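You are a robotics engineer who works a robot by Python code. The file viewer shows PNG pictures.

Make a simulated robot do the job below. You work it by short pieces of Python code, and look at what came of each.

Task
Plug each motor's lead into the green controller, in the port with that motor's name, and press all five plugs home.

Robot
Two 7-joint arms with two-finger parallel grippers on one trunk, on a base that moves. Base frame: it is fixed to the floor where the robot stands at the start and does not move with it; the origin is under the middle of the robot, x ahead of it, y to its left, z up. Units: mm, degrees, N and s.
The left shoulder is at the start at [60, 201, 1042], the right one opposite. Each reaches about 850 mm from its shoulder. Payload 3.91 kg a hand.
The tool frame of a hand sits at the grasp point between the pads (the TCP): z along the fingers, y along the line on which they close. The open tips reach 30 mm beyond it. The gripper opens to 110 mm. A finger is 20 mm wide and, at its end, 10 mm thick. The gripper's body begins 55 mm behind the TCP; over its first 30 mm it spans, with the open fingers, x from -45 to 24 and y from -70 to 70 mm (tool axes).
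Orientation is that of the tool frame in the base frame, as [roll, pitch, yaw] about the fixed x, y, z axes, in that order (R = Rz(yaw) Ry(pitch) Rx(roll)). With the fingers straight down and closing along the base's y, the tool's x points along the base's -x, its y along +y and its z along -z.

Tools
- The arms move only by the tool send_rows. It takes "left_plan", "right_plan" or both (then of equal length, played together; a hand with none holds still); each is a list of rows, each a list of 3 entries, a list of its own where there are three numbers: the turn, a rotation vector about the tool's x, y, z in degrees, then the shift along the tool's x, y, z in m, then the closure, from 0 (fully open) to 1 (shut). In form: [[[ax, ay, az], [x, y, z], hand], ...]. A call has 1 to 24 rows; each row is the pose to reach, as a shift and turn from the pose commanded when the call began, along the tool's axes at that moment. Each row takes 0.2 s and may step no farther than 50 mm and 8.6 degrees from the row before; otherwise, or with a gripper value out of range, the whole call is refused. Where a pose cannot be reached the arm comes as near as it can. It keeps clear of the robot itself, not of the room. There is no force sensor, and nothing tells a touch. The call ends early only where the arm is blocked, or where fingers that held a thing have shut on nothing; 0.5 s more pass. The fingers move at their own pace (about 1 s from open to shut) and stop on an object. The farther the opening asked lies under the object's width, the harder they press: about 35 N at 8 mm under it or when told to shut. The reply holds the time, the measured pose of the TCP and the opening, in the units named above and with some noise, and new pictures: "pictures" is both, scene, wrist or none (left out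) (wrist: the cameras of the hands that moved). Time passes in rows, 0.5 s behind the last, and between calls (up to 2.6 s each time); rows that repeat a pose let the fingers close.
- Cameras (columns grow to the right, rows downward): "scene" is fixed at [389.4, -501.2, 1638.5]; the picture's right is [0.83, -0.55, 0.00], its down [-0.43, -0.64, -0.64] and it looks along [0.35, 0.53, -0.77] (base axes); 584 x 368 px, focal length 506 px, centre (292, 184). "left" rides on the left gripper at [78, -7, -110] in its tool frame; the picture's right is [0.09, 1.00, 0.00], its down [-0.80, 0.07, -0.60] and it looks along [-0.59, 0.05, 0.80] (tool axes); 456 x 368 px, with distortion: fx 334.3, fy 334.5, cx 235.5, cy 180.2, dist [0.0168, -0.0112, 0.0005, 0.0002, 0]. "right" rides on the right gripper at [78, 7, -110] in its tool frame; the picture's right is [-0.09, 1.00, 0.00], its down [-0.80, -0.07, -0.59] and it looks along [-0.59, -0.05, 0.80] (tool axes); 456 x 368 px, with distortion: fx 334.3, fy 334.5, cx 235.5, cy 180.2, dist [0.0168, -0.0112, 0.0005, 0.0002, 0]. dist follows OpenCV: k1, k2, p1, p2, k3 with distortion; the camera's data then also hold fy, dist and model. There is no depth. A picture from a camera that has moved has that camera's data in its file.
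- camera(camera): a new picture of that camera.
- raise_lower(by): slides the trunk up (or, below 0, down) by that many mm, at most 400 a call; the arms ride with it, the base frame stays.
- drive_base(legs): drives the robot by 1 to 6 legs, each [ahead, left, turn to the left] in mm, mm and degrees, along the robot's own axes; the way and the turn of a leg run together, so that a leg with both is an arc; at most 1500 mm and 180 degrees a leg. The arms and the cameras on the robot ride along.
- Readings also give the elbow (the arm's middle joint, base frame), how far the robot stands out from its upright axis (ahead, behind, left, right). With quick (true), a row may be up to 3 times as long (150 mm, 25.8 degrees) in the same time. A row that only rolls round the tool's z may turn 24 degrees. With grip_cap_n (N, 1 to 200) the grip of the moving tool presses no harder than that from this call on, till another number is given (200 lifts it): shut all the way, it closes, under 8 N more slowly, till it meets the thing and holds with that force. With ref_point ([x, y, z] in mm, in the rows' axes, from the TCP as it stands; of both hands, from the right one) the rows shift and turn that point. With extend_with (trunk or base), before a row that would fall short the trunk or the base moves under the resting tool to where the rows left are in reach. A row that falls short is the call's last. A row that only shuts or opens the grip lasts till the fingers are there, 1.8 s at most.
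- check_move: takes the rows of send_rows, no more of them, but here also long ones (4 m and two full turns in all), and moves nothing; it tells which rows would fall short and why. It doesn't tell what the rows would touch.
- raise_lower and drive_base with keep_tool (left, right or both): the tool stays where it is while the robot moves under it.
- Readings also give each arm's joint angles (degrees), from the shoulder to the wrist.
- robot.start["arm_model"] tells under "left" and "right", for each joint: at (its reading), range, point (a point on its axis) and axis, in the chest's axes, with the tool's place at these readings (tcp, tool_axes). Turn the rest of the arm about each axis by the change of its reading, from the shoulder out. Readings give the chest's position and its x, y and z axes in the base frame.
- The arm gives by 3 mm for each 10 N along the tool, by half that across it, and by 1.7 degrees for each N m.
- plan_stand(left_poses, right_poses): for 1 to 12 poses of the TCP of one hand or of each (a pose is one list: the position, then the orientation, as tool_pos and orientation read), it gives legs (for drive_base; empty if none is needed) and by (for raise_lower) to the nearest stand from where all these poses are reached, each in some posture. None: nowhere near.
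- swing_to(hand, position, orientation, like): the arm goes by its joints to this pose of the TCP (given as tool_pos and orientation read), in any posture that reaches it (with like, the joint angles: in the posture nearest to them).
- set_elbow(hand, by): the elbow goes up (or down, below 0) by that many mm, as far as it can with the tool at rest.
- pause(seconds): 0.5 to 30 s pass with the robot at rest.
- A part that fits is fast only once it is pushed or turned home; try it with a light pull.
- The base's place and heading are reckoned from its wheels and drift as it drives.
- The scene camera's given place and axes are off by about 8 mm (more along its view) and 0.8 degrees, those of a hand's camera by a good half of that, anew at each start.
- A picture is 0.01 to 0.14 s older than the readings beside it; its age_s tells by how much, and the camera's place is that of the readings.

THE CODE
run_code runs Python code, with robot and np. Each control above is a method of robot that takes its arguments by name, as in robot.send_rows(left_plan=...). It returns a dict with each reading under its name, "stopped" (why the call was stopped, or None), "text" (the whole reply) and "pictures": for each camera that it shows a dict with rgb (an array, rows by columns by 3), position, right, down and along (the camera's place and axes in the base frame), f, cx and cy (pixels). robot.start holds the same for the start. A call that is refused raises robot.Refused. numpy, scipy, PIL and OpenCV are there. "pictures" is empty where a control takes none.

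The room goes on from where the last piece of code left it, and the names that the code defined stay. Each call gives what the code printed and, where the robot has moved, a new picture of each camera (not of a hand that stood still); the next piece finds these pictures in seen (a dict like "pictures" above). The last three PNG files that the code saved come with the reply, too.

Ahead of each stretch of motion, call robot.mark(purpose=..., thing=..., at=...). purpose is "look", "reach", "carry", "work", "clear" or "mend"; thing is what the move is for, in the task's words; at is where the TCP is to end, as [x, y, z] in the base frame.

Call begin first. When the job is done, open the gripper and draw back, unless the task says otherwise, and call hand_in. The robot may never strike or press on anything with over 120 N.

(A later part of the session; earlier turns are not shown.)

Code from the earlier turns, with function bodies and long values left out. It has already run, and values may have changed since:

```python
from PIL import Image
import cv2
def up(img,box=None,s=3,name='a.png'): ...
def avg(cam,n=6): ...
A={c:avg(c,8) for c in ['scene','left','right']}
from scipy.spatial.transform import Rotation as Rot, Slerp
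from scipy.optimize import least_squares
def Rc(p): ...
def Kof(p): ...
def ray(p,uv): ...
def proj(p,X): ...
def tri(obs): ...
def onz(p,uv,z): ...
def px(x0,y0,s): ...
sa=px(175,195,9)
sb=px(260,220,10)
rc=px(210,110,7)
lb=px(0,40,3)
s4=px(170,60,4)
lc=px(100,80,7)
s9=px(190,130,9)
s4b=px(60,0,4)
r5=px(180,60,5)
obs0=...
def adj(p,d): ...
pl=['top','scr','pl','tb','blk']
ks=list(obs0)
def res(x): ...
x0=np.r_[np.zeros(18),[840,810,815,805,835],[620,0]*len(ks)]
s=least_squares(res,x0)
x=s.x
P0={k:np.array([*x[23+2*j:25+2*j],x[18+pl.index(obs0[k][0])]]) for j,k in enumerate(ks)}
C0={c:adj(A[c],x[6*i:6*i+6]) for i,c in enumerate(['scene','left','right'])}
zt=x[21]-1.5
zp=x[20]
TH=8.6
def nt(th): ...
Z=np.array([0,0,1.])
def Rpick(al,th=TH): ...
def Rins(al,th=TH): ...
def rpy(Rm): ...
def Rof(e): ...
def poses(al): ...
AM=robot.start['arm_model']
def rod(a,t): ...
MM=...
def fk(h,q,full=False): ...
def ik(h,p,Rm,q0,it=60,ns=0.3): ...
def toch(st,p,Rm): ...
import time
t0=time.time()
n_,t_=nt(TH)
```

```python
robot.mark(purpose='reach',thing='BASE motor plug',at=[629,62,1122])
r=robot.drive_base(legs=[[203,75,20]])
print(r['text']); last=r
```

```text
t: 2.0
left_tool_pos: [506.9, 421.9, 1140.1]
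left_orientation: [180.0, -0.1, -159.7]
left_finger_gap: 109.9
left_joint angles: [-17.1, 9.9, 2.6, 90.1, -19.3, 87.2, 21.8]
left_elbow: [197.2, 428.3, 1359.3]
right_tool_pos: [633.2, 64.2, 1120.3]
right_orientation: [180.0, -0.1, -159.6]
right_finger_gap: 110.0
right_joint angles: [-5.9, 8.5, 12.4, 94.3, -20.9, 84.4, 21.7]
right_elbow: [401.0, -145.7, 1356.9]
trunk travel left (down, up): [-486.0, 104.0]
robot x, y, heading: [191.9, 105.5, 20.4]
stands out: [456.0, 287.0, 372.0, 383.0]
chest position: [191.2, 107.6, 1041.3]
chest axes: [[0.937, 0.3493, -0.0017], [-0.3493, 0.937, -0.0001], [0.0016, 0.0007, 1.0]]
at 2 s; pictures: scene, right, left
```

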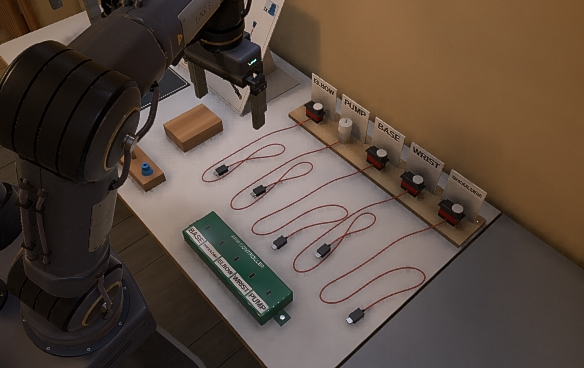

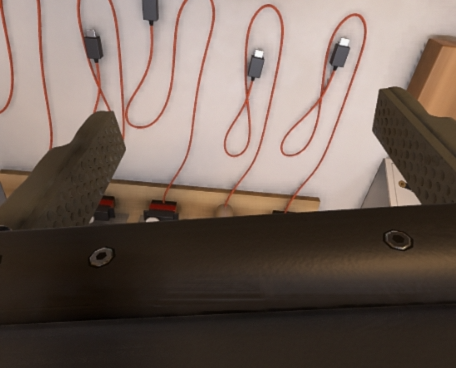

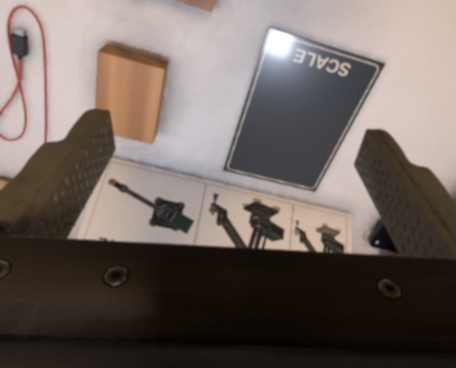

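```python
AL=45
cmd={'right':[np.array(last['right_tool_pos'],float),Rof(last['right_orientation'])],'left':[np.array(last['left_tool_pos'],float),Rof(last['left_orientation'])]}
grip={'right':0.,'left':0.}
V={}
def snap(name,cam='right',n=4):
    p=avg(cam,n); del p['all']
    if cam!='scene':
        p['tp']=np.array(last[cam+'_tool_pos'],float); p['tR']=Rof(last[cam+'_orientation']); p['cp'],p['cR']=cmd[cam][0].copy(),cmd[cam][1].copy(); p['gap']=last[cam+'_finger_gap']
        p['rd']={k:v for k,v in last.items() if k not in('pictures','text')}
    V[name]=p; return p
def rel(h,p,Rm,c):
    p0,R0=cmd[h]; return [[float(v) for v in Rot.from_matrix(R0.T@Rm).as_rotvec(degrees=True)],[float(v) for v in R0.T@(p-p0)/1000],float(c)]
def clo(gap): return float(np.clip(1-gap/110,0,1))
from scipy.interpolate import CubicSpline, PchipInterpolator
def path(wps,h='right',v=40,w=7.5,nmin=2,gap=None,g0=0.,g1=1.):
    # wps: list of (tcp,R); smooth eased path through them
    ps=[cmd[h][0]]+[np.array(a,float) for a,b in wps]; Rs=Rot.from_matrix([cmd[h][1]]+[b for a,b in wps])
    d=[max(np.linalg.norm(ps[i+1]-ps[i])/v,np.degrees((Rs[i].inv()*Rs[i+1]).magnitude())/w,1e-3) for i in range(len(wps))]
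    s=np.r_[0,np.cumsum(d)]; sp=PchipInterpolator(s,np.array(ps)); sl=Slerp(s,Rs)
    n=max(nmin,int(np.ceil(s[-1]+(1.2 if s[-1]>2 else 0))))
    while True:
        wt=np.ones(n)
        if n>=4: wt[0]=.5; wt[-1]=.4; wt[-2]=.85
        u=np.minimum(np.cumsum(wt)/wt.sum(),1)
        Pn=sp(u*s[-1]); Rn=sl(u*s[-1])
        Ra=Rot.concatenate([Rs[0],Rn])
        if np.linalg.norm(np.diff(np.vstack([ps[0],Pn]),axis=0),axis=1).max()<49.5 and np.degrees((Ra[:-1].inv()*Ra[1:]).magnitude()).max()<8.5: break
        n+=1
    c1=grip[h] if gap is None else clo(gap)
    return [(Pn[i],Rn[i].as_matrix(),grip[h]+(c1-grip[h])*np.clip((u[i]-g0)/(g1-g0),0,1)) for i in range(n)]
def report(h='right'):
    p=np.array(last[h+'_tool_pos']);Rm=Rof(last[h+'_orientation'])
    print('t',last['t'],'stop',last['stopped'],'| tcp',p,'meas-cmd',p-cmd[h][0],'rot',Rot.from_matrix(Rm@cmd[h][1].T).as_rotvec(degrees=True),'gap',last[h+'_finger_gap'],'q',last[h+'_joint angles'],'chest',last['chest position'])
def play(rows,h='right',**kw):
    global last
    for i in range(0,len(rows),24):
        ch=rows[i:i+24]
        last=robot.send_rows(**{h+'_plan':[rel(h,*r) for r in ch]},**kw)
        cmd[h]=[np.array(ch[-1][0]),np.array(ch[-1][1])]; grip[h]=ch[-1][2]
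        if last['stopped']:
            print(last['text']); report(h); raise RuntimeError('stopped: '+str(last['stopped']))
    report(h)
def go(wps,h='right',kw={},**k): play(path(wps,h,**k),h,**kw)
def chk(wps,h='right'): print(robot.check_move(**{h+'_plan':[rel(h,w[0],w[1],grip[h]) for w in wps]})['text'])
def T(tip,Rm): return (np.array(tip,float)-30*Rm[:,2],Rm)
p=snap('r1'); snap('l1','left'); snap('s1','scene')
print(p['tR'].T@(p['position']-p['tp']), p['tR'].T@Rc(p))
Rp,Ri=Rpick(AL),Rins(AL)
for a,b in [('plugB','BASE'),('plugS','SHOULDER'),('plugE','ELBOW'),('plugW','WRIST'),('plugP','PUMP')]:
    print(a); chk([T(P0[a]+80*Z,Rp),T(P0[a],Rp),T(P0[a]+70*Z,Rp),T(P0[b]+70*Z,Ri),T(P0[b]+10*Z,Ri)])
up(p['rgb'],(60,0,380,220),4,'a.png')
```

```text
[  78.13    4.45 -109.16] [[-0.09 -0.8  -0.59]
 [ 1.   -0.07 -0.05]
 [-0.   -0.59  0.81]]
plugB
every row is in reach
plugS
every row is in reach
plugE
every row is in reach
plugW
every row is in reach
plugP
every row is in reach
at 2 s; pictures: scene, a.png
```

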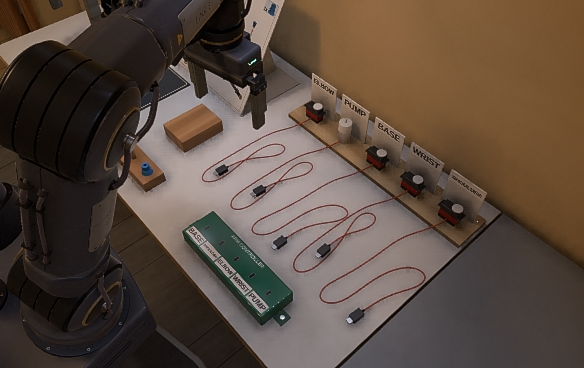

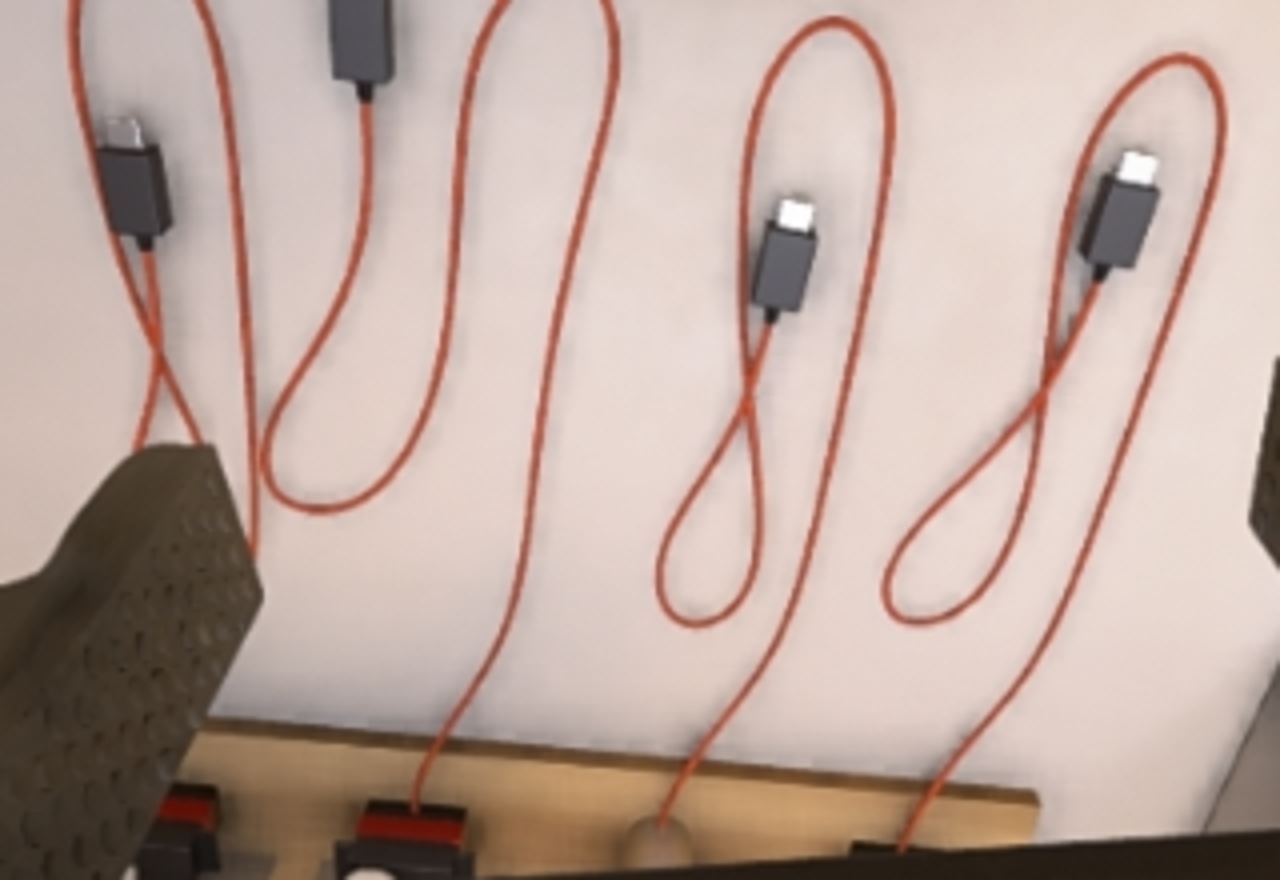

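```python
tgt=T(P0['plugB']+110*Z-45*n_,Rpick(AL,10))
robot.mark(purpose='reach',thing='BASE motor plug',at=[float(v) for v in T(P0['plugB'],Rp)[0]])
go([tgt],gap=38)
p=snap('r2'); snap('s2','scene')
print(p['tR'].T@(p['position']-p['tp']),p['cR'].T@(p['position']-p['cp']))
up(p['rgb'],(40,0,456,220),3.4,'a.png')
```

```text
t 4.7 stop None | tcp [629.5 -37.9 948. ] meas-cmd [-1.22 -0.53  1.14] rot [-0.02  0.1  -0.1 ] gap 37.8 q [11.5, 36.0, 0.0, 90.1, -15.1, 96.4, 11.3] chest [191.2, 107.2, 1041.3]
[  78.08    6.43 -110.35] [  79.6     6.08 -110.39]
at 5 s; pictures: scene, right, a.png
```

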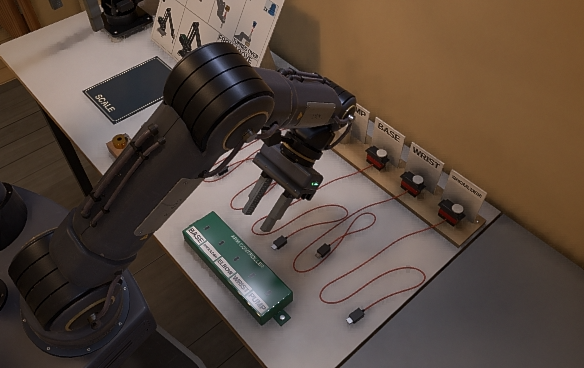

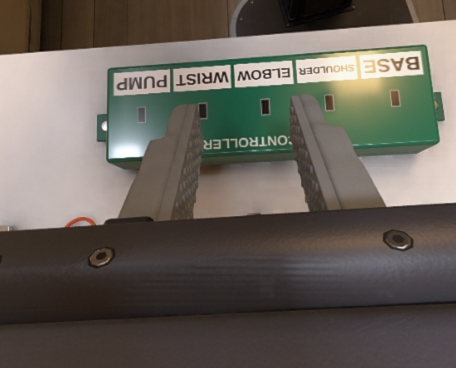

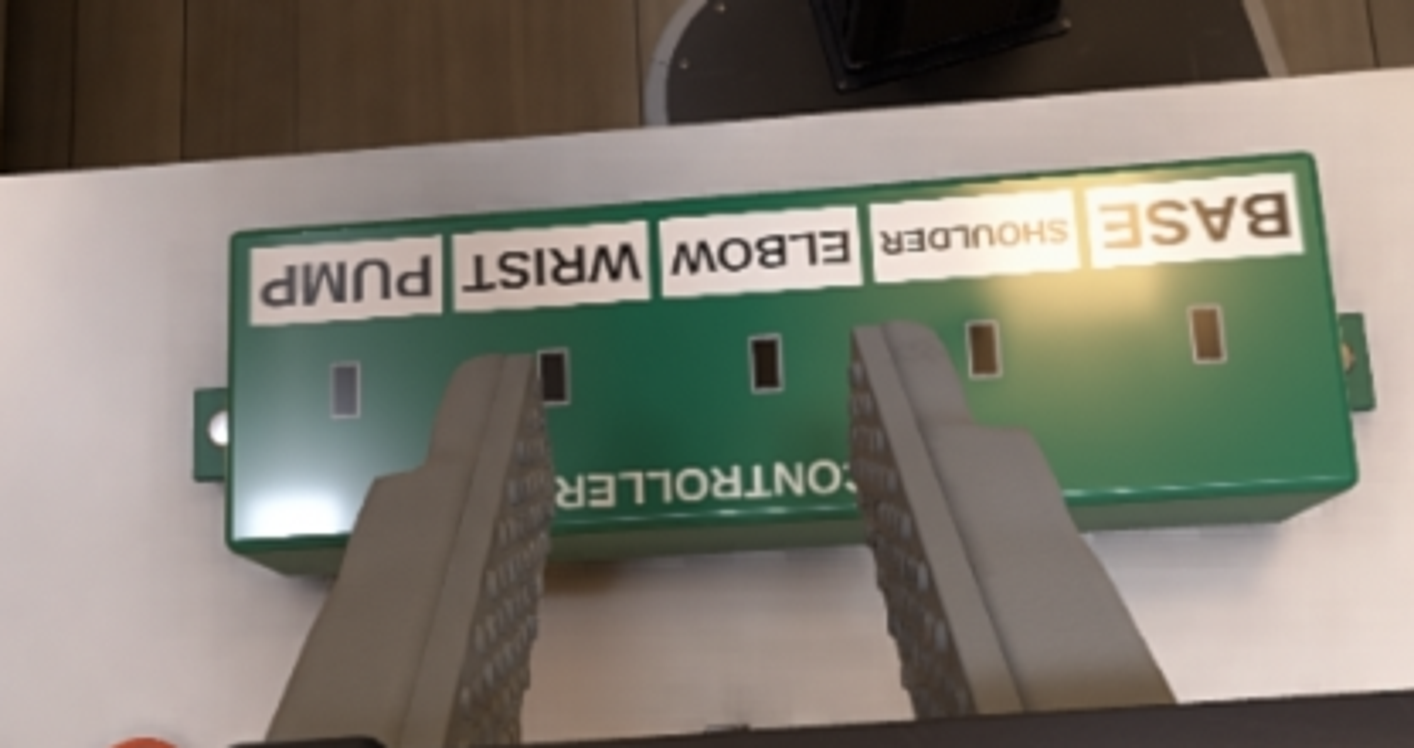

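```python
def mosaic(items,name,s=10,half=(14,14),cols=5):
    ims=[]
    for img,uv in items:
        x0,y0=int(round(uv[0]))-half[0],int(round(uv[1]))-half[1]
        im=Image.fromarray(img).crop((x0,y0,x0+2*half[0],y0+2*half[1])).resize((2*half[0]*s,2*half[1]*s),Image.BICUBIC); ims.append(im)
    W,H=ims[0].size; out=Image.new('RGB',(W*min(cols,len(ims)),H*((len(ims)-1)//cols+1)))
    for i,im in enumerate(ims): out.paste(im,(W*(i%cols),H*(i//cols)))
    out.save(name)
f=px(40,0,3.4)
for k,uv in zip(['PUMP','WRIST','ELBOW','SHOULDER','BASE'],[(345,390),(553,377),(766,363),(984,349),(1207,334)]):
    print(k,onz(V['r2'],f(*uv),839.7),P0[k])
f1=px(60,0,4)
for k,uv in [('plugW',(134,187)),('plugP',(786,268)),('plugE',(1124,222))]: print(k,onz(V['r1'],f1(*uv),815.6),P0[k])
p=V['r2']
print(proj(p,[p['tp']+p['tR']@np.array([a,b,30]) for a in (10,-10) for b in (-19,19,-55,55)]))
up(V['r2']['rgb'],(90,55,280,175),7,'a.png')
up(V['r2']['rgb'],(260,40,450,165),7,'b.png')
up(V['s2']['rgb'],(230,135,340,260),9,'c.png')
```

```text
PUMP [ 574.36 -124.64  839.7 ] [ 571.82 -127.21  839.69]
WRIST [567.1 -77.9 839.7] [564.95 -81.96 839.69]
ELBOW [559.71 -31.   839.7 ] [558.14 -36.6  839.69]
SHOULDER [552.43  15.89 839.7 ] [551.75   8.66 839.69]
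BASE [545.06  62.62 839.7 ] [544.46  53.98 839.69]
plugW [706.88 -92.68 815.6 ] [714.65 -94.09 815.64]
plugP [678.42 100.69 815.6 ] [685.64  99.49 815.64]
plugE [638.68 194.64 815.6 ] [646.23 192.77 815.64]
[[194.43 120.64]
 [276.96 114.03]
 [118.12 126.67]
 [357.49 107.49]
 [200.92 157.07]
 [277.54 151.41]
 [129.96 162.3 ]
 [352.14 145.88]]
at 5 s; pictures: a.png, b.png, c.png
```

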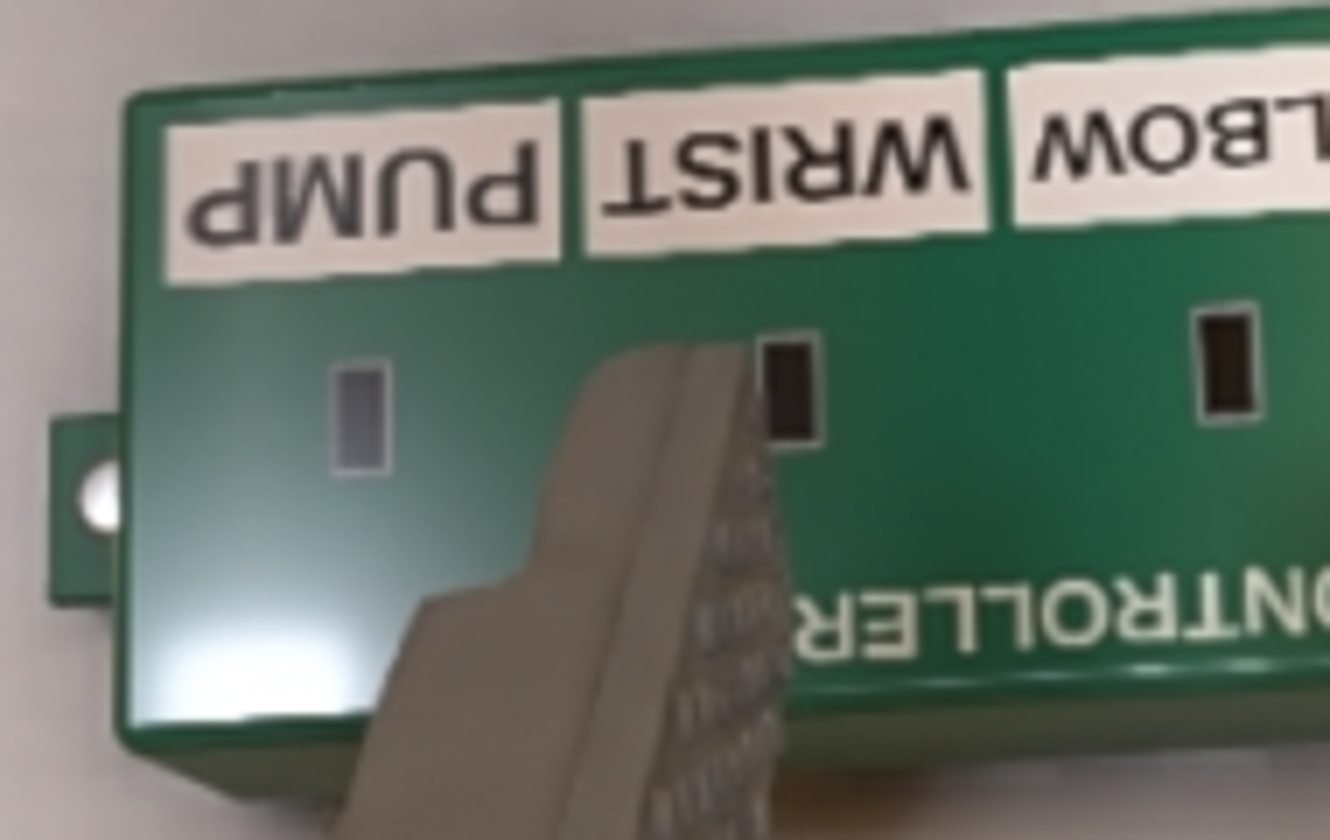

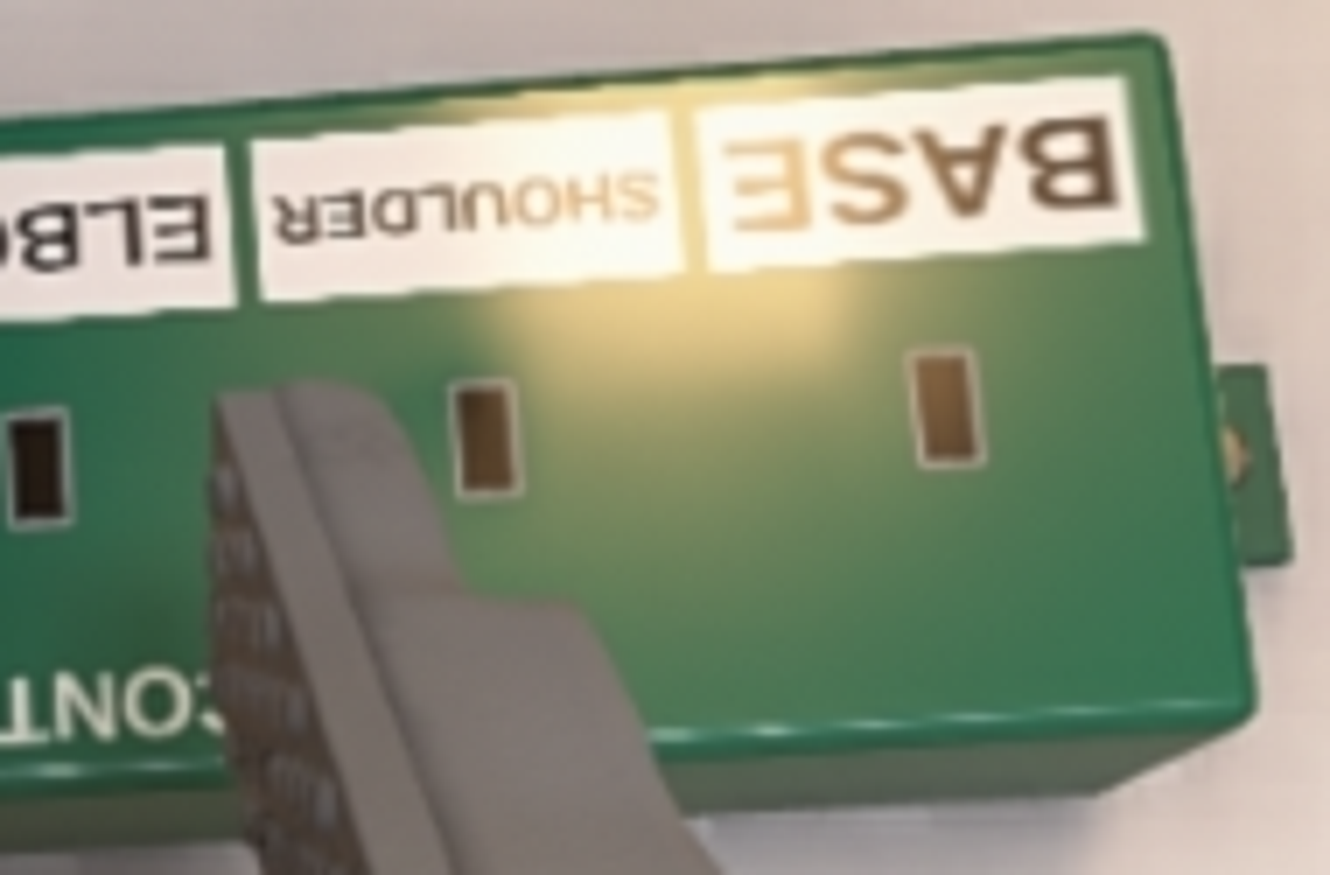

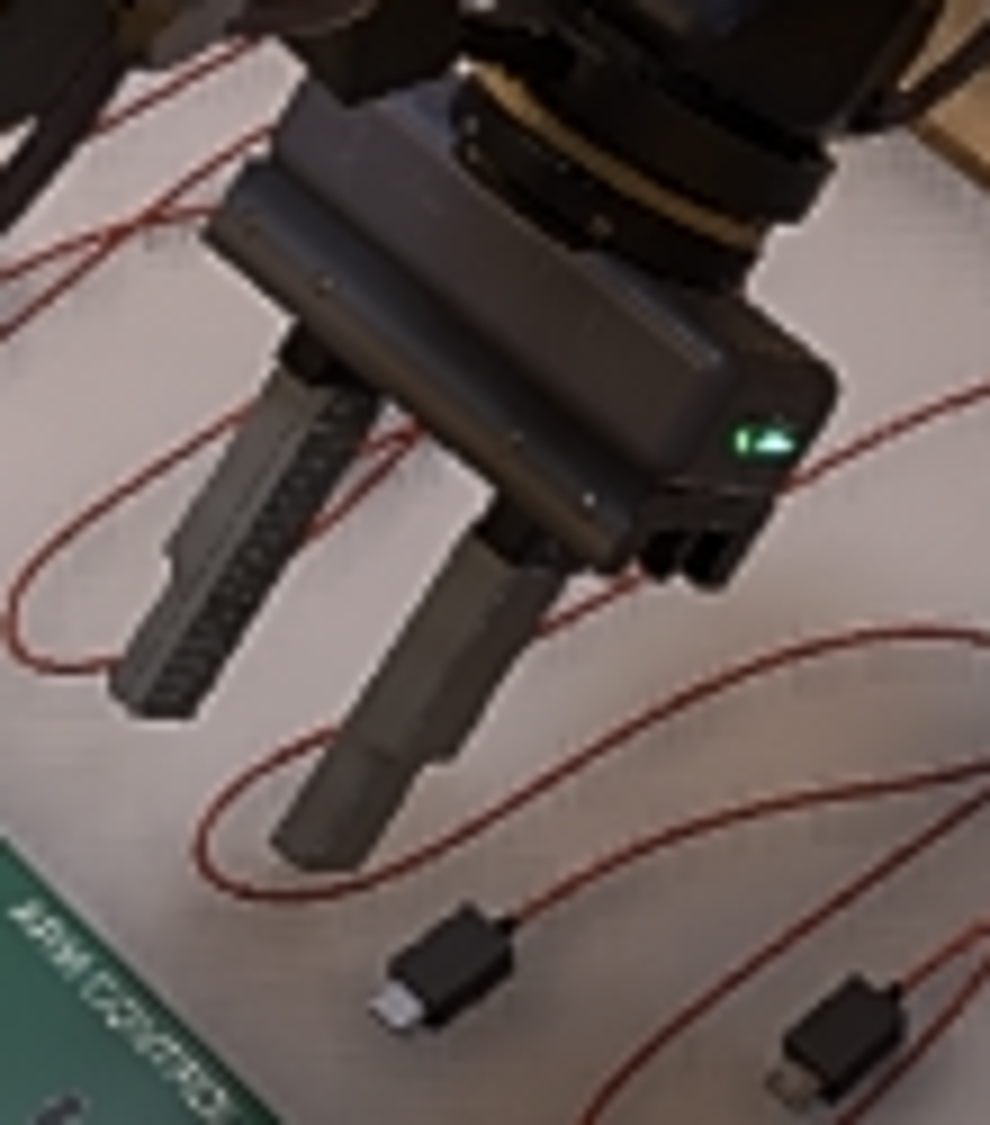

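```python
st=robot.start
for nm,c in [('r0','right'),('l0','left')]:
    V[nm]=dict(A[c]); V[nm]['tp']=np.array(st[c+'_tool_pos'],float); V[nm]['tR']=Rof(st[c+'_orientation']); V[nm]['rd']={k:v for k,v in st.items() if k not in ('pictures','text')}
V['s0']=A['scene']
NOM={'r':np.array([78,7,-110.]),'l':np.array([78,-7,-110.])}
RN={'r':Rot.from_matrix([V[k]['tR'].T@Rc(V[k]) for k in ('r0','r1','r2')]).mean().as_matrix(),'l':Rot.from_matrix([V[k]['tR'].T@Rc(V[k]) for k in ('l0','l1')]).mean().as_matrix()}
def fkw(rd,h):
    p,Rm=fk(h,rd[h+'_joint angles']); B=np.array(rd['chest axes']).T; return B@p+rd['chest position'],B@Rm
def campose(nm):
    p=V[nm]; Rm=Rot.from_matrix(Rc(p)@RN[nm[0]].T).as_matrix(); return p['position']-Rm@NOM[nm[0]],Rm
for nm in ['r0','r1','r2','l0','l1']:
    h={'r':'right','l':'left'}[nm[0]]; a,Ra=campose(nm); b,Rb=fkw(V[nm]['rd'],h)
    print(nm,'cam-meas',a-V[nm]['tp'],Rot.from_matrix(Ra@V[nm]['tR'].T).as_rotvec(degrees=True),'fk-meas',b-V[nm]['tp'],Rot.from_matrix(Rb@V[nm]['tR'].T).as_rotvec(degrees=True),'fk-cam',b-a)
OBS={k:(g,[({'scene':'s0','left':'l0','right':'r0'}[c],uv) for c,uv in o]) for k,(g,o) in obs0.items()}
def add(k,view,uv,g=None):
    if k not in OBS: OBS[k]=(g,[])
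    OBS[k][1][:]=[o for o in OBS[k][1] if o[0]!=view]+[(view,tuple(uv))]
fa=px(90,55,7); fb=px(260,40,7)
add('PUMP','r2',fa(361,418));add('WRIST','r2',fa(789,391));add('ELBOW','r2',fa(1227,363));add('SHOULDER','r2',fb(486,439));add('BASE','r2',fb(946,408))
add('plugW','r1',f1(131,189));add('plugP','r1',f1(786,268));add('plugE','r1',f1(1124,222))
add('loopE','r1',f1(1190,61));add('loopE2','r1',f1(912,621));add('loopP','r1',f1(840,21))
add('labP0','r2',fa(165,127),'top');add('labP0','r0',rc(485,152));add('labP0','s0',sa(786,1066))
add('labP1','r2',fa(166,287),'top');add('labP1','r0',rc(499,233));add('labP1','s0',sa(849,1017))
add('labB0','r2',fb(1127,76),'top');add('labB0','l0',lc(279,136));add('labB0','s0',sa(97,320))
add('labB1','r2',fb(1146,240),'top');add('labB1','l0',lc(301,232));add('labB1','s0',sa(163,277))
fs=px(230,135,9)
# tool-fixed observations: (view, sx, sy, gap, uv)
TOBS=[('r2',1,-1,37.8,fa(752,345)),('r2',1,1,37.8,fb(218,395)),('r1',1,-1,110,f1(213,446)),('r1',-1,-1,110,f1(263,594)),('r0',1,1,110,r5(997,147)),('r0',-1,1,110,r5(963,355)),
('l0',1,-1,110,lb(326,212)),('l0',-1,-1,110,lb(346,322)),('l0',1,1,110,lb(1099,269)),('l0',-1,1,110,lb(1064,377)),('s2',1,-1,37.8,fs(140,715)),('s2',-1,-1,37.8,fs(194,718))]
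def toolpose(nm):
    a,Ra=campose(nm); p=V[nm]
    return (a+p['tp'])/2,Rot.from_matrix([Ra,p['tR']]).mean().as_matrix()
def rv(d): return cv2.Rodrigues(np.radians(np.array(d,float)))[0]
def fproj(pos,Rm,p,X):
    Y=(np.atleast_2d(X)-pos)@Rm; x=Y[:,0]/Y[:,2]; y=Y[:,1]/Y[:,2]
    if 'dist' in p:
        k1,k2,p1,p2,_=p['dist']; r2=x*x+y*y; g=1+k1*r2+k2*r2*r2
        x,y=x*g+2*p1*x*y+p2*(r2+2*x*x),y*g+p1*(r2+2*y*y)+2*p2*x*y
    return np.stack([p['f']*x+p['cx'],p.get('fy',p['f'])*y+p['cy']],1)
SOL={}
def BA(show=True,sp=.6,sr=.1):
    global PT,HE
    views=sorted({v for g,o in OBS.values() for v,_ in o if v[0]!='s'}|{t[0] for t in TOBS if t[0][0]!='s'})
    TP={v:toolpose(v) for v in views}
    par={'r':np.zeros(6),'l':np.zeros(6),'s':np.zeros(6),'drift':np.zeros(3),'fw':np.array([9.5,.5])}
    for v in views: par['v'+v]=np.zeros(6)
    for k,(g,o) in OBS.items():
        z={'top':840,'blk':837}.get(g,810.); par['z'+g]=np.array([z]); par['p'+k]=onz(V[o[0][0]],o[0][1],z)[:2]
    for k in par:
        if k in SOL: par[k]=SOL[k]
    keys=list(par); idx=np.cumsum([0]+[len(par[k]) for k in keys])
    un=lambda x:{k:x[idx[i]:idx[i+1]] for i,k in enumerate(keys)}
    def cams(P):
        C={};TT={}
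        for v in views:
            p,Rm=TP[v]; d=P['v'+v]; p=p+d[:3]; Rm=rv(d[3:])@Rm
            if v[1:]=='0': D=rv([0,0,P['drift'][2]]); p=D@p+[*P['drift'][:2],0]; Rm=D@Rm
            TT[v]=(p,Rm); h=v[0]; C[v]=(p+Rm@(NOM[h]+RN[h]@P[h][:3]),Rm@RN[h]@rv(P[h][3:]))
        s=V['s0']; C['s']=(s['position']+Rc(s)@P['s'][:3],Rc(s)@rv(P['s'][3:])); return C,TT
    def res(x,lab=False):
        P=un(x);C,TT=cams(P);r=[P['r']/[4,4,9,.5,.5,.5],P['l']/[4,4,9,.5,.5,.5],P['s']/[7,7,15,.8,.8,.8],P['drift']/[5,5,.5],(P['fw']-[9.5,.5])/[.7,.5]];L=['r','l','s','drift','fw']
        for v in views: r.append(P['v'+v]/([sp]*3+[sr]*3));L.append(v)
        for k,(g,o) in OBS.items():
            X=np.r_[P['p'+k],P['z'+g]]
            for v,uv in o:
                r.append((fproj(*C['s' if v[0]=='s' else v],V[v],X)[0]-uv)/(1.5 if 'loop' in k else .7 if ('plug' in k or 'corner' in k or 'blk' in k) else .35));L.append((k,v))
        for v,sx,sy,gap,uv in TOBS:
            p,Rm=TT['r'+v[1:] if v[0]=='s' else v]; X=p+Rm@np.array([sx*P['fw'][0],sy*(gap/2+P['fw'][1]),30])
            r.append((fproj(*C['s' if v[0]=='s' else v],V[v],X)[0]-uv)/1.);L.append(('tip',v,sx,sy))
        return (r,L) if lab else np.concatenate(r)
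    s=least_squares(res,np.concatenate([par[k] for k in keys]).astype(float),method='lm'); P=un(s.x); SOL.update(P); sd=un(np.sqrt(np.diag(np.linalg.inv(s.jac.T@s.jac))))
    PT={k:np.r_[P['p'+k],P['z'+g]] for k,(g,o) in OBS.items()}
    if show:
        print('cost',s.cost,'dof',len(s.fun)-len(s.x))
        for k in keys:
            if k[0] not in 'p': print(k,P[k],'+-',sd[k])
        for a,b in zip(*res(s.x,True)):
            if abs(a).max()>2: print('  big',b,a)
        for k in PT:
            if k.isupper() or 'plug' in k: print(k,PT[k],sd['p'+k])
def cal(nm,tool=None):
    q=dict(V[nm]); h=nm[0]
    if h=='s': return adj(q,SOL['s'])
    if tool is None:
        p,Rm=toolpose(nm); d=SOL.get('v'+nm,np.zeros(6)); p=p+d[:3]; Rm=rv(d[3:])@Rm
    else: p,Rm=tool
    q['position']=p+Rm@(NOM[h]+RN[h]@SOL[h][:3]); q['right'],q['down'],q['along']=(Rm@RN[h]@rv(SOL[h][3:])).T; q['T']=(p,Rm); return q
BA()
```

```text
r0 cam-meas [ 1.47 -0.01 -2.73] [-0.03  0.02  0.04] fk-meas [-1.17 -1.04  0.17] [-0.09  0.05 -0.04] fk-cam [-2.64 -1.03  2.9 ]
r1 cam-meas [ 0.53 -2.38 -0.99] [ 0.06  0.13 -0.04] fk-meas [-1.53 -2.33  1.17] [ 0.01 -0.02 -0.03] fk-cam [-2.05  0.05  2.16]
r2 cam-meas [ 0.6  -0.62  0.26] [-0.03 -0.13  0.05] fk-meas [-1.51 -2.05  1.32] [-0.02 -0.2   0.03] fk-cam [-2.1  -1.43  1.06]
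l0 cam-meas [-0.43 -1.41 -1.56] [ 0.03 -0.08 -0.15] fk-meas [-0.58 -0.56  0.84] [ 0.02 -0.11 -0.1 ] fk-cam [-0.14  0.84  2.4 ]
l1 cam-meas [-0.36  0.54 -2.84] [-0.05  0.06  0.15] fk-meas [-1.84 -1.48 -0.29] [ 0.01 -0.08  0.08] fk-cam [-1.48 -2.02  2.56]
cost 259.66828780193725 dof 97
r [-1.32  4.   18.22 -0.32 -1.13  0.13] +- [0.5  0.57 0.9  0.23 0.17 0.14]
l [-2.21 -3.48 13.67 -0.37  0.22  0.35] +- [0.65 0.71 0.92 0.26 0.21 0.15]
s [26.44 15.78  0.41 -0.01 -1.8   1.  ] +- [4.59 4.67 5.   0.28 0.29 0.23]
drift [-8.08  5.83 -0.37] +- [1.73 2.11 0.19]
fw [ 9.06 -0.93] +- [0.16 0.28]
vl0 [ 0.29  0.24 -0.02  0.05 -0.02 -0.03] +- [0.58 0.59 0.59 0.1  0.1  0.1 ]
vr0 [-0.41 -0.16  0.38  0.03  0.07  0.06] +- [0.58 0.59 0.58 0.1  0.1  0.1 ]
vr1 [-1.17  0.18 -0.17  0.04  0.19 -0.02] +- [0.57 0.56 0.59 0.09 0.09 0.1 ]
vr2 [ 1.17 -0.08 -0.11 -0.22 -0.27 -0.05] +- [0.57 0.55 0.57 0.09 0.1  0.09]
ztop [820.57] +- [1.38]
zscr [791.83] +- [2.37]
zpl [796.98] +- [2.07]
ztb [786.59] +- [2.93]
zblk [819.45] +- [2.76]
  big r [-0.33  1.    2.02 -0.64 -2.26  0.26]
  big s [ 3.78  2.25  0.03 -0.01 -2.26  1.25]
  big fw [-0.63 -2.86]
  big r2 [ 1.96 -0.14 -0.19 -2.23 -2.69 -0.54]
  big ('ELBOW', 'r0') [ 2.43 -0.59]
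  big ('ELBOW', 'r2') [-2.24  0.53]
  big ('SHOULDER', 's0') [-2.3 -0.6]
  big ('plugW', 's0') [ 1.33 -2.04]
  big ('labP0', 'r0') [-2.53  0.83]
  big ('labP0', 's0') [-3.43  1.07]
  big ('labP1', 's0') [-0.23 -2.49]
  big ('labB0', 's0') [-1.05  2.12]
  big ('tip', 'r2', 1, -1) [2.24 0.02]
  big ('tip', 'r2', 1, 1) [-2.92 -0.12]
  big ('tip', 'r0', -1, 1) [ 1.76 -2.04]
  big ('tip', 's2', 1, -1) [10.27  6.19]
  big ('tip', 's2', -1, -1) [10.63  5.93]
PUMP [ 578.37 -132.55  820.57] [0.92 0.99]
WRIST [571.62 -85.48 820.57] [0.86 0.84]
ELBOW [564.9  -38.75 820.57] [0.83 0.77]
SHOULDER [558.1    8.31 820.57] [0.83 0.75]
BASE [551.29  54.34 820.57] [0.84 0.79]
plugB [661.83 -39.94 796.98] [1.59 1.4 ]
plugW [ 723.79 -100.21  796.98] [1.62 1.4 ]
plugS [ 690.98 -245.17  796.98] [1.84 1.77]
plugE [657.14 194.5  796.98] [1.45 1.29]
plugP [696.4   98.72 796.98] [1.51 1.1 ]
at 5 s; pictures: none, as the robot has not moved
```

```python
TOBS[-2]=('s2',1,1,37.8,fs(140,715));TOBS[-1]=('s2',-1,1,37.8,fs(194,718))
BA()
bak=list(TOBS); TOBS[:]=[]
print('--- no tips'); BA()
TOBS[:]=bak
```

```text
cost 20.519594765725095 dof 97
r [-3.96  5.22 13.74 -0.09 -0.02 -0.16] +- [0.52 0.6  0.95 0.23 0.17 0.14]
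l [-1.8  -1.97  9.51  0.03  0.08  0.16] +- [0.67 0.74 0.95 0.26 0.21 0.15]
s [-4.51 -1.87  2.62 -0.32 -0.4  -0.83] +- [4.71 4.7  4.69 0.29 0.29 0.23]
drift [0.76 1.54 0.15] +- [1.7  2.08 0.19]
fw [9.35 0.64] +- [0.16 0.29]
vl0 [ 0.09  0.07 -0.08  0.02 -0.    0.  ] +- [0.58 0.59 0.59 0.1  0.1  0.1 ]
vr0 [-0.08 -0.05 -0.07 -0.01  0.02  0.01] +- [0.58 0.59 0.58 0.1  0.1  0.1 ]
vr1 [ 0.15  0.14  0.02  0.02 -0.02  0.01] +- [0.57 0.56 0.59 0.09 0.1  0.1 ]
vr2 [-0.14 -0.19  0.12 -0.02  0.01 -0.  ] +- [0.57 0.55 0.57 0.09 0.1  0.09]
ztop [832.18] +- [1.4]
zscr [803.06] +- [2.52]
zpl [808.58] +- [2.11]
ztb [797.76] +- [2.99]
zblk [828.12] +- [2.85]
  big ('labP0', 's0') [-2.27  0.86]
  big ('labP1', 's0') [ 0.51 -2.13]
PUMP [ 580.02 -126.34  832.18] [0.9  0.94]
WRIST [572.84 -80.95 832.18] [0.84 0.81]
ELBOW [565.69 -35.44 832.18] [0.81 0.75]
SHOULDER [558.55  10.15 832.18] [0.81 0.73]
BASE [551.26  55.58 832.18] [0.82 0.77]
plugB [661.86 -32.93 808.58] [1.57 1.37]
plugW [722.34 -93.   808.58] [1.59 1.35]
plugS [ 694.32 -234.31  808.58] [1.84 1.71]
plugE [652.51 194.72 808.58] [1.4  1.26]
plugP [692.51 101.25 808.58] [1.47 1.08]
--- no tips
cost 17.43831088604674 dof 73
r [-3.2   2.43 13.62 -0.22  0.04 -0.02] +- [3.25 2.82 2.56 0.33 0.25 0.23]
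l [ 0.73 -1.05  9.36  0.18 -0.01  0.27] +- [3.43 3.08 3.11 0.36 0.3  0.27]
s [-6.11 -1.05  2.9  -0.31 -0.44 -0.7 ] +- [5.37 5.35 7.89 0.31 0.33 0.29]
drift [-0.34  0.77  0.18] +- [2.65 2.42 0.22]
fw [9.5 0.5] +- [0.7 0.5]
vl0 [ 0.    0.02 -0.05  0.    0.01 -0.01] +- [0.6 0.6 0.6 0.1 0.1 0.1]
vr0 [-0.01 -0.01  0.02  0.01  0.01  0.02] +- [0.6  0.6  0.59 0.1  0.1  0.1 ]
vr1 [ 0.11  0.09  0.05  0.01 -0.02  0.01] +- [0.59 0.58 0.59 0.1  0.1  0.1 ]
vr2 [-0.07 -0.14 -0.02 -0.02  0.   -0.01] +- [0.59 0.57 0.59 0.1  0.1  0.09]
ztop [832.08] +- [2.93]
zscr [802.95] +- [3.9]
zpl [808.11] +- [3.79]
ztb [797.45] +- [4.36]
zblk [828.07] +- [4.31]
  big ('labP0', 's0') [-2.33  0.94]
  big ('labP1', 's0') [ 0.47 -2.04]
PUMP [ 577.56 -125.44  832.08] [2.58 3.41]
WRIST [570.47 -80.02 832.08] [2.5  3.22]
ELBOW [563.42 -34.48 832.08] [2.44 3.07]
SHOULDER [556.36  11.19 832.08] [2.41 2.95]
BASE [549.17  56.7  832.08] [2.39 2.9 ]
plugB [659.83 -31.88 808.11] [3.04 3.3 ]
plugW [719.92 -91.74 808.11] [3.42 3.56]
plugS [ 691.82 -233.35  808.11] [3.42 4.21]
plugE [650.71 195.67 808.11] [3.03 3.25]
plugP [690.5  102.16 808.11] [3.23 3.12]
at 5 s; pictures: none, as the robot has not moved
```

```python
TH=9.0;n_,t_=nt(TH)
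go([T(PT['plugB']+24*Z+3*n_,Rpick(AL,10))],gap=32,v=35)
p=snap('r3'); snap('s3','scene')
print(campose('r3')[0]-cmd['right'][0],fkw(last,'right')[0]-cmd['right'][0])
print(proj(cal('r3'),PT['plugB']))
up(p['rgb'],(190,90,300,210),10,'a.png')
up(p['rgb'],(0,0,456,230),3,'b.png')
```

```text
t 6.1 stop None | tcp [683.5 -28.9 855. ] meas-cmd [-0.18 -1.17  1.68] rot [-0.02  0.1  -0.1 ] gap 31.9 q [14.0, 53.3, -1.3, 76.1, -16.4, 92.5, 9.0] chest [191.5, 107.3, 1041.3]
[-0.76 -2.54  1.59] [-2.77 -1.78  1.97]
[[248.1  137.53]]
at 6 s; pictures: scene, right, a.png, b.png
```

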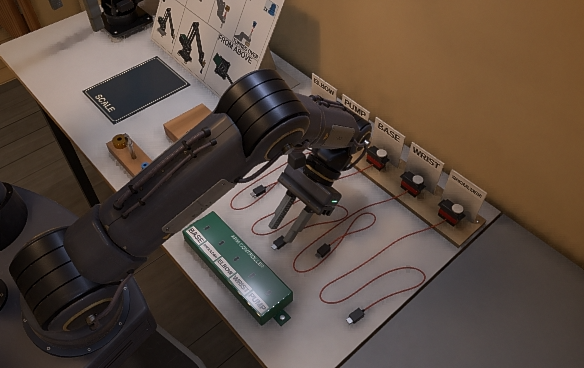

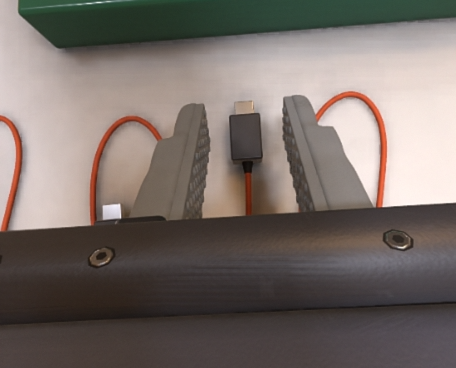

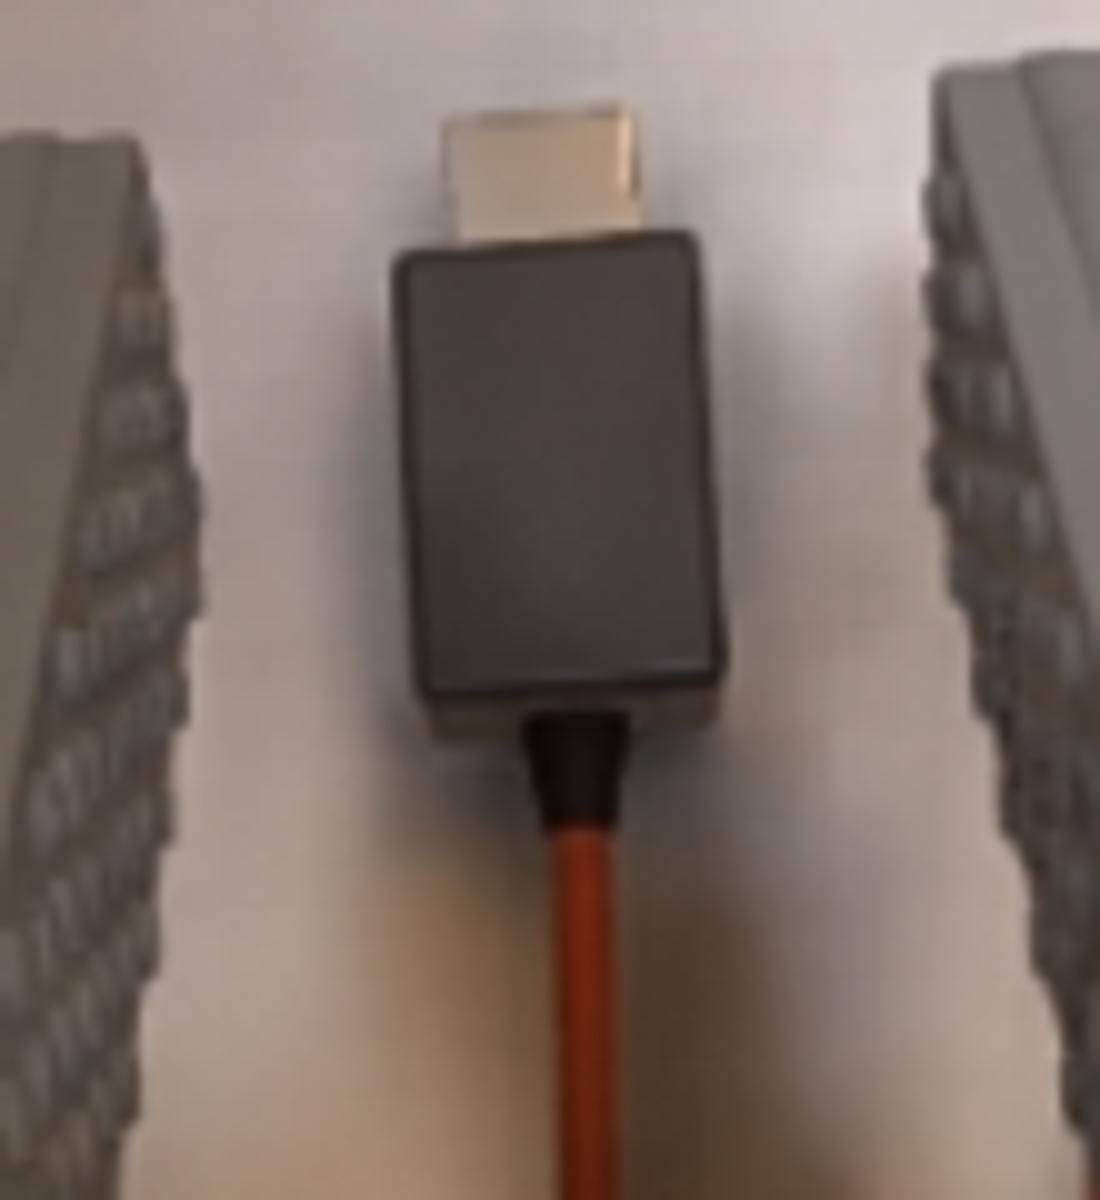

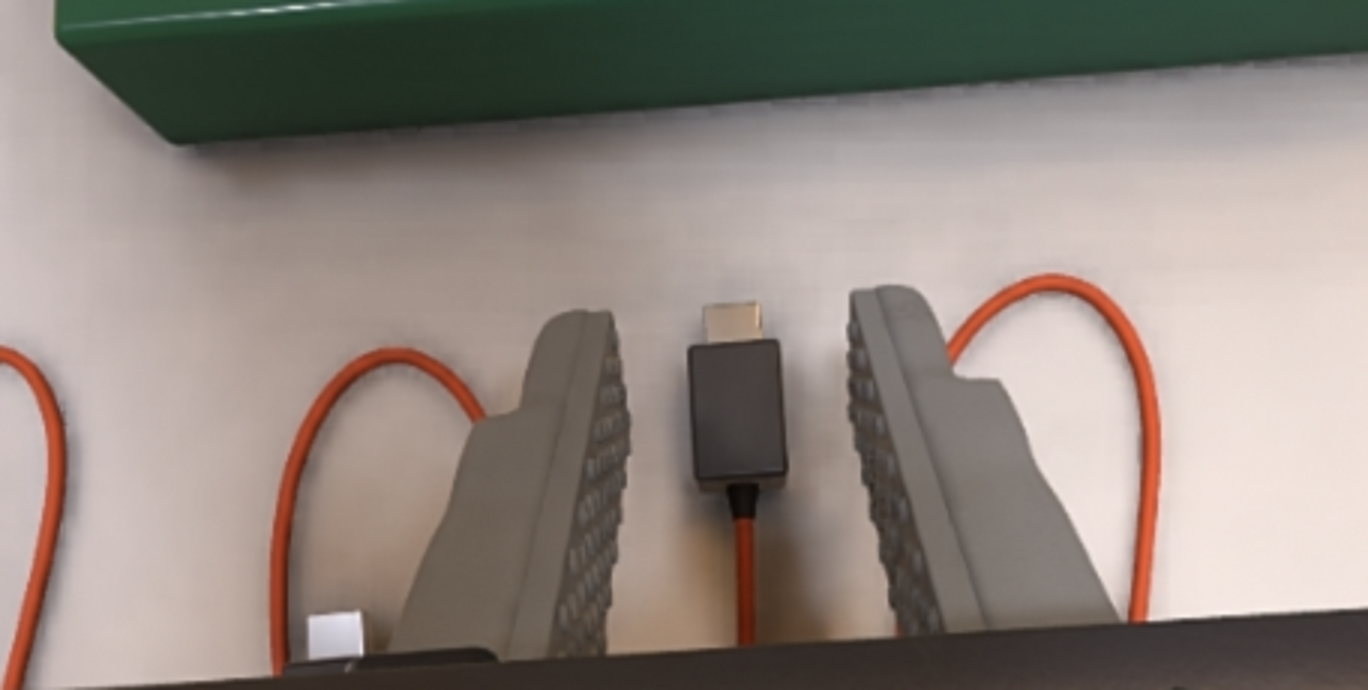

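```python
def offs():
    ks=[k for k in V if k[0]=='r' and 'cp' in V[k] and not V[k].get('contact')]
    dp=np.mean([(campose(k)[0]+V[k]['tp'])/2-V[k]['cp'] for k in ks],0)
    dr=np.mean([Rot.from_matrix(V[k]['tR']@V[k]['cR'].T).as_rotvec(degrees=True)/2+Rot.from_matrix(campose(k)[1]@V[k]['cR'].T).as_rotvec(degrees=True)/2 for k in ks],0)
    return dp,dr
OFF=offs()
def toolpose(nm):
    a,Ra=campose(nm); p=V[nm]
    m,Rm=(a+p['tp'])/2,Rot.from_matrix([Ra,p['tR']]).mean().as_matrix()
    if nm[0]=='r' and 'cp' in p and not p.get('contact'):
        return (m+p['cp']+OFF[0])/2,Rot.from_matrix([Rm,rv(OFF[1])@p['cR']]).mean().as_matrix()
    return m,Rm
print(OFF)
g=px(190,90,10); g3=px(0,0,3)
cs=[g(391,252),g(699,228),g(729,675),g(416,699)]
add('plugB','r3',np.mean(cs,0))
add('cornerFRb','r3',g3(176,144),'table');add('cornerFRb','r2',fa(236,798));add('cornerFRb','s0',sa(1061,948))
add('cornerFLb','r2',fb(1098,794),'table');add('cornerFLb','l0',lc(411,372))
add('loopW','r3',g3(391,355));add('loopS','r3',g3(3,355))
add('plugBrel','r3',g(581,826),'ax');add('plugBrel','r1',f1(366,101));add('plugBrel','s0',sb(273,173))
add('plugPrel','r1',f1(770,323),'ax');add('plugPrel','s0',s9(690,512))
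add('plugErel','r1',f1(1099,282),'ax');add('plugErel','s0',s9(351,327))
add('plugWrel','r1',f1(148,250),'ax');add('plugWrel','s0',sb(703,247))
TOBS+= [('r3',1,-1,32,g(136,137)),('r3',1,1,32,g(934,70))]
BA()
c=cal('r3'); Q=np.array([onz(c,u,PT['plugB'][2]) for u in cs]); d=(Q[2]+Q[3]-Q[0]-Q[1])/2; w=(Q[1]+Q[2]-Q[0]-Q[3])/2
print(Q.mean(0),np.linalg.norm(d),np.linalg.norm(w),np.degrees(np.arctan2(d[1],d[0])),np.degrees(np.arctan2(-w[0],w[1])))
Qt=np.array([onz(c,u,PT['plugB'][2]-3.5) for u in [g(445,115),g(636,102)]]); print(np.linalg.norm(Qt[1]-Qt[0]),(Q.mean(0)-Qt.mean(0))@d/np.linalg.norm(d))
c=cal('r2'); Qp=np.array([onz(c,fa(*u),PT['BASE'][2]) for u in [(1197,315),(1251,312),(1256,412),(1203,415)]]); print(np.linalg.norm(Qp[1]-Qp[0]),np.linalg.norm(Qp[2]-Qp[1]))
```

```text
(array([-0.38, -1.29,  0.8 ]), array([-0.  ,  0.07, -0.07]))
cost 23.459314407771142 dof 121
r [-3.77  5.3  13.68 -0.07 -0.07 -0.16] +- [0.41 0.49 0.86 0.19 0.14 0.14]
l [-1.79 -2.03  9.4   0.    0.08  0.17] +- [0.64 0.7  0.85 0.25 0.2  0.15]
s [-4.18 -1.4   1.78 -0.3  -0.4  -0.83] +- [4.34 4.29 3.77 0.26 0.26 0.21]
drift [0.8  1.35 0.15] +- [1.52 2.02 0.19]
fw [9.37 0.67] +- [0.16 0.24]
vl0 [ 0.08  0.04 -0.09  0.02 -0.    0.  ] +- [0.58 0.59 0.58 0.1  0.1  0.1 ]
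vr0 [-0.07 -0.02 -0.01  0.    0.01  0.01] +- [0.58 0.59 0.58 0.1  0.1  0.1 ]
vr1 [ 0.18  0.08 -0.03  0.01 -0.03 -0.  ] +- [0.56 0.54 0.58 0.09 0.09 0.09]
vr2 [-0.27 -0.29  0.24 -0.02  0.03 -0.  ] +- [0.49 0.49 0.52 0.09 0.1  0.09]
vr3 [ 0.11  0.17 -0.12  0.01 -0.01 -0.  ] +- [0.53 0.49 0.56 0.1  0.1  0.1 ]
ztop [832.17] +- [1.12]
zscr [802.97] +- [2.28]
zpl [808.56] +- [1.59]
ztb [798.46] +- [1.68]
zblk [828.44] +- [2.46]
ztable [798.23] +- [1.39]
zax [803.92] +- [1.9]
  big ('labP0', 's0') [-2.31  0.76]
  big ('labP1', 's0') [ 0.46 -2.23]
PUMP [ 580.12 -126.73  832.17] [0.8  0.74]
WRIST [572.94 -81.32 832.17] [0.75 0.64]
ELBOW [565.79 -35.81 832.17] [0.73 0.61]
SHOULDER [558.64   9.79 832.17] [0.73 0.62]
BASE [551.37  55.22 832.17] [0.75 0.67]
plugB [662.31 -33.27 808.56] [0.73 0.61]
plugW [722.24 -93.75 808.56] [1.17 1.08]
plugS [ 694.46 -234.85  808.56] [1.51 1.38]
plugE [652.54 194.46 808.56] [1.1  1.05]
plugP [692.55 100.88 808.56] [1.1  0.92]
plugBrel [680.06 -30.33 803.92] [0.71 0.6 ]
plugPrel [711.55 101.55 803.92] [1.2  1.13]
plugErel [671.84 196.65 803.92] [1.2  1.36]
plugWrel [741.06 -90.06 803.92] [1.2 1.1]
[662.24 -33.31 808.56] 23.44476594277876 15.803188198405769 9.720329872409966 10.055411307222185
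10.082321564063141 20.188994750230354
5.637140823100652 10.895676918251429
at 6 s; pictures: none, as the robot has not moved
```

```python
def C(pose):  # true pose -> commanded
    return (pose[0]-OFF[0],rv(-OFF[1])@pose[1])
tip=PT['plugB']-1.5*n_; tip[2]=806.5
go([C(T(tip,Rpick(AL,9.8)))],v=12,nmin=3,gap=26)
p=snap('r4'); up(p['rgb'],(190,60,300,180),9,'a.png')
play([(*cmd['right'],1.0)])
p=snap('r5'); up(p['rgb'],(190,60,300,180),9,'b.png')
```

```text
t 7.2 stop None | tcp [683.6 -29.  828.4] meas-cmd [ 1.49 -0.4   1.49] rot [-0.04  0.27  0.03] gap 26.0 q [14.8, 56.4, -1.7, 75.4, -16.7, 90.0, 8.8] chest [191.5, 107.3, 1041.3]
t 8.2 stop None | tcp [683.8 -28.9 828.4] meas-cmd [ 1.69 -0.3   1.49] rot [-0.06  0.37  0.03] gap 15.1 q [14.8, 56.5, -1.7, 75.2, -16.7, 90.2, 8.8] chest [191.3, 107.4, 1041.4]
at 8 s; pictures: scene, right, a.png, b.png
```

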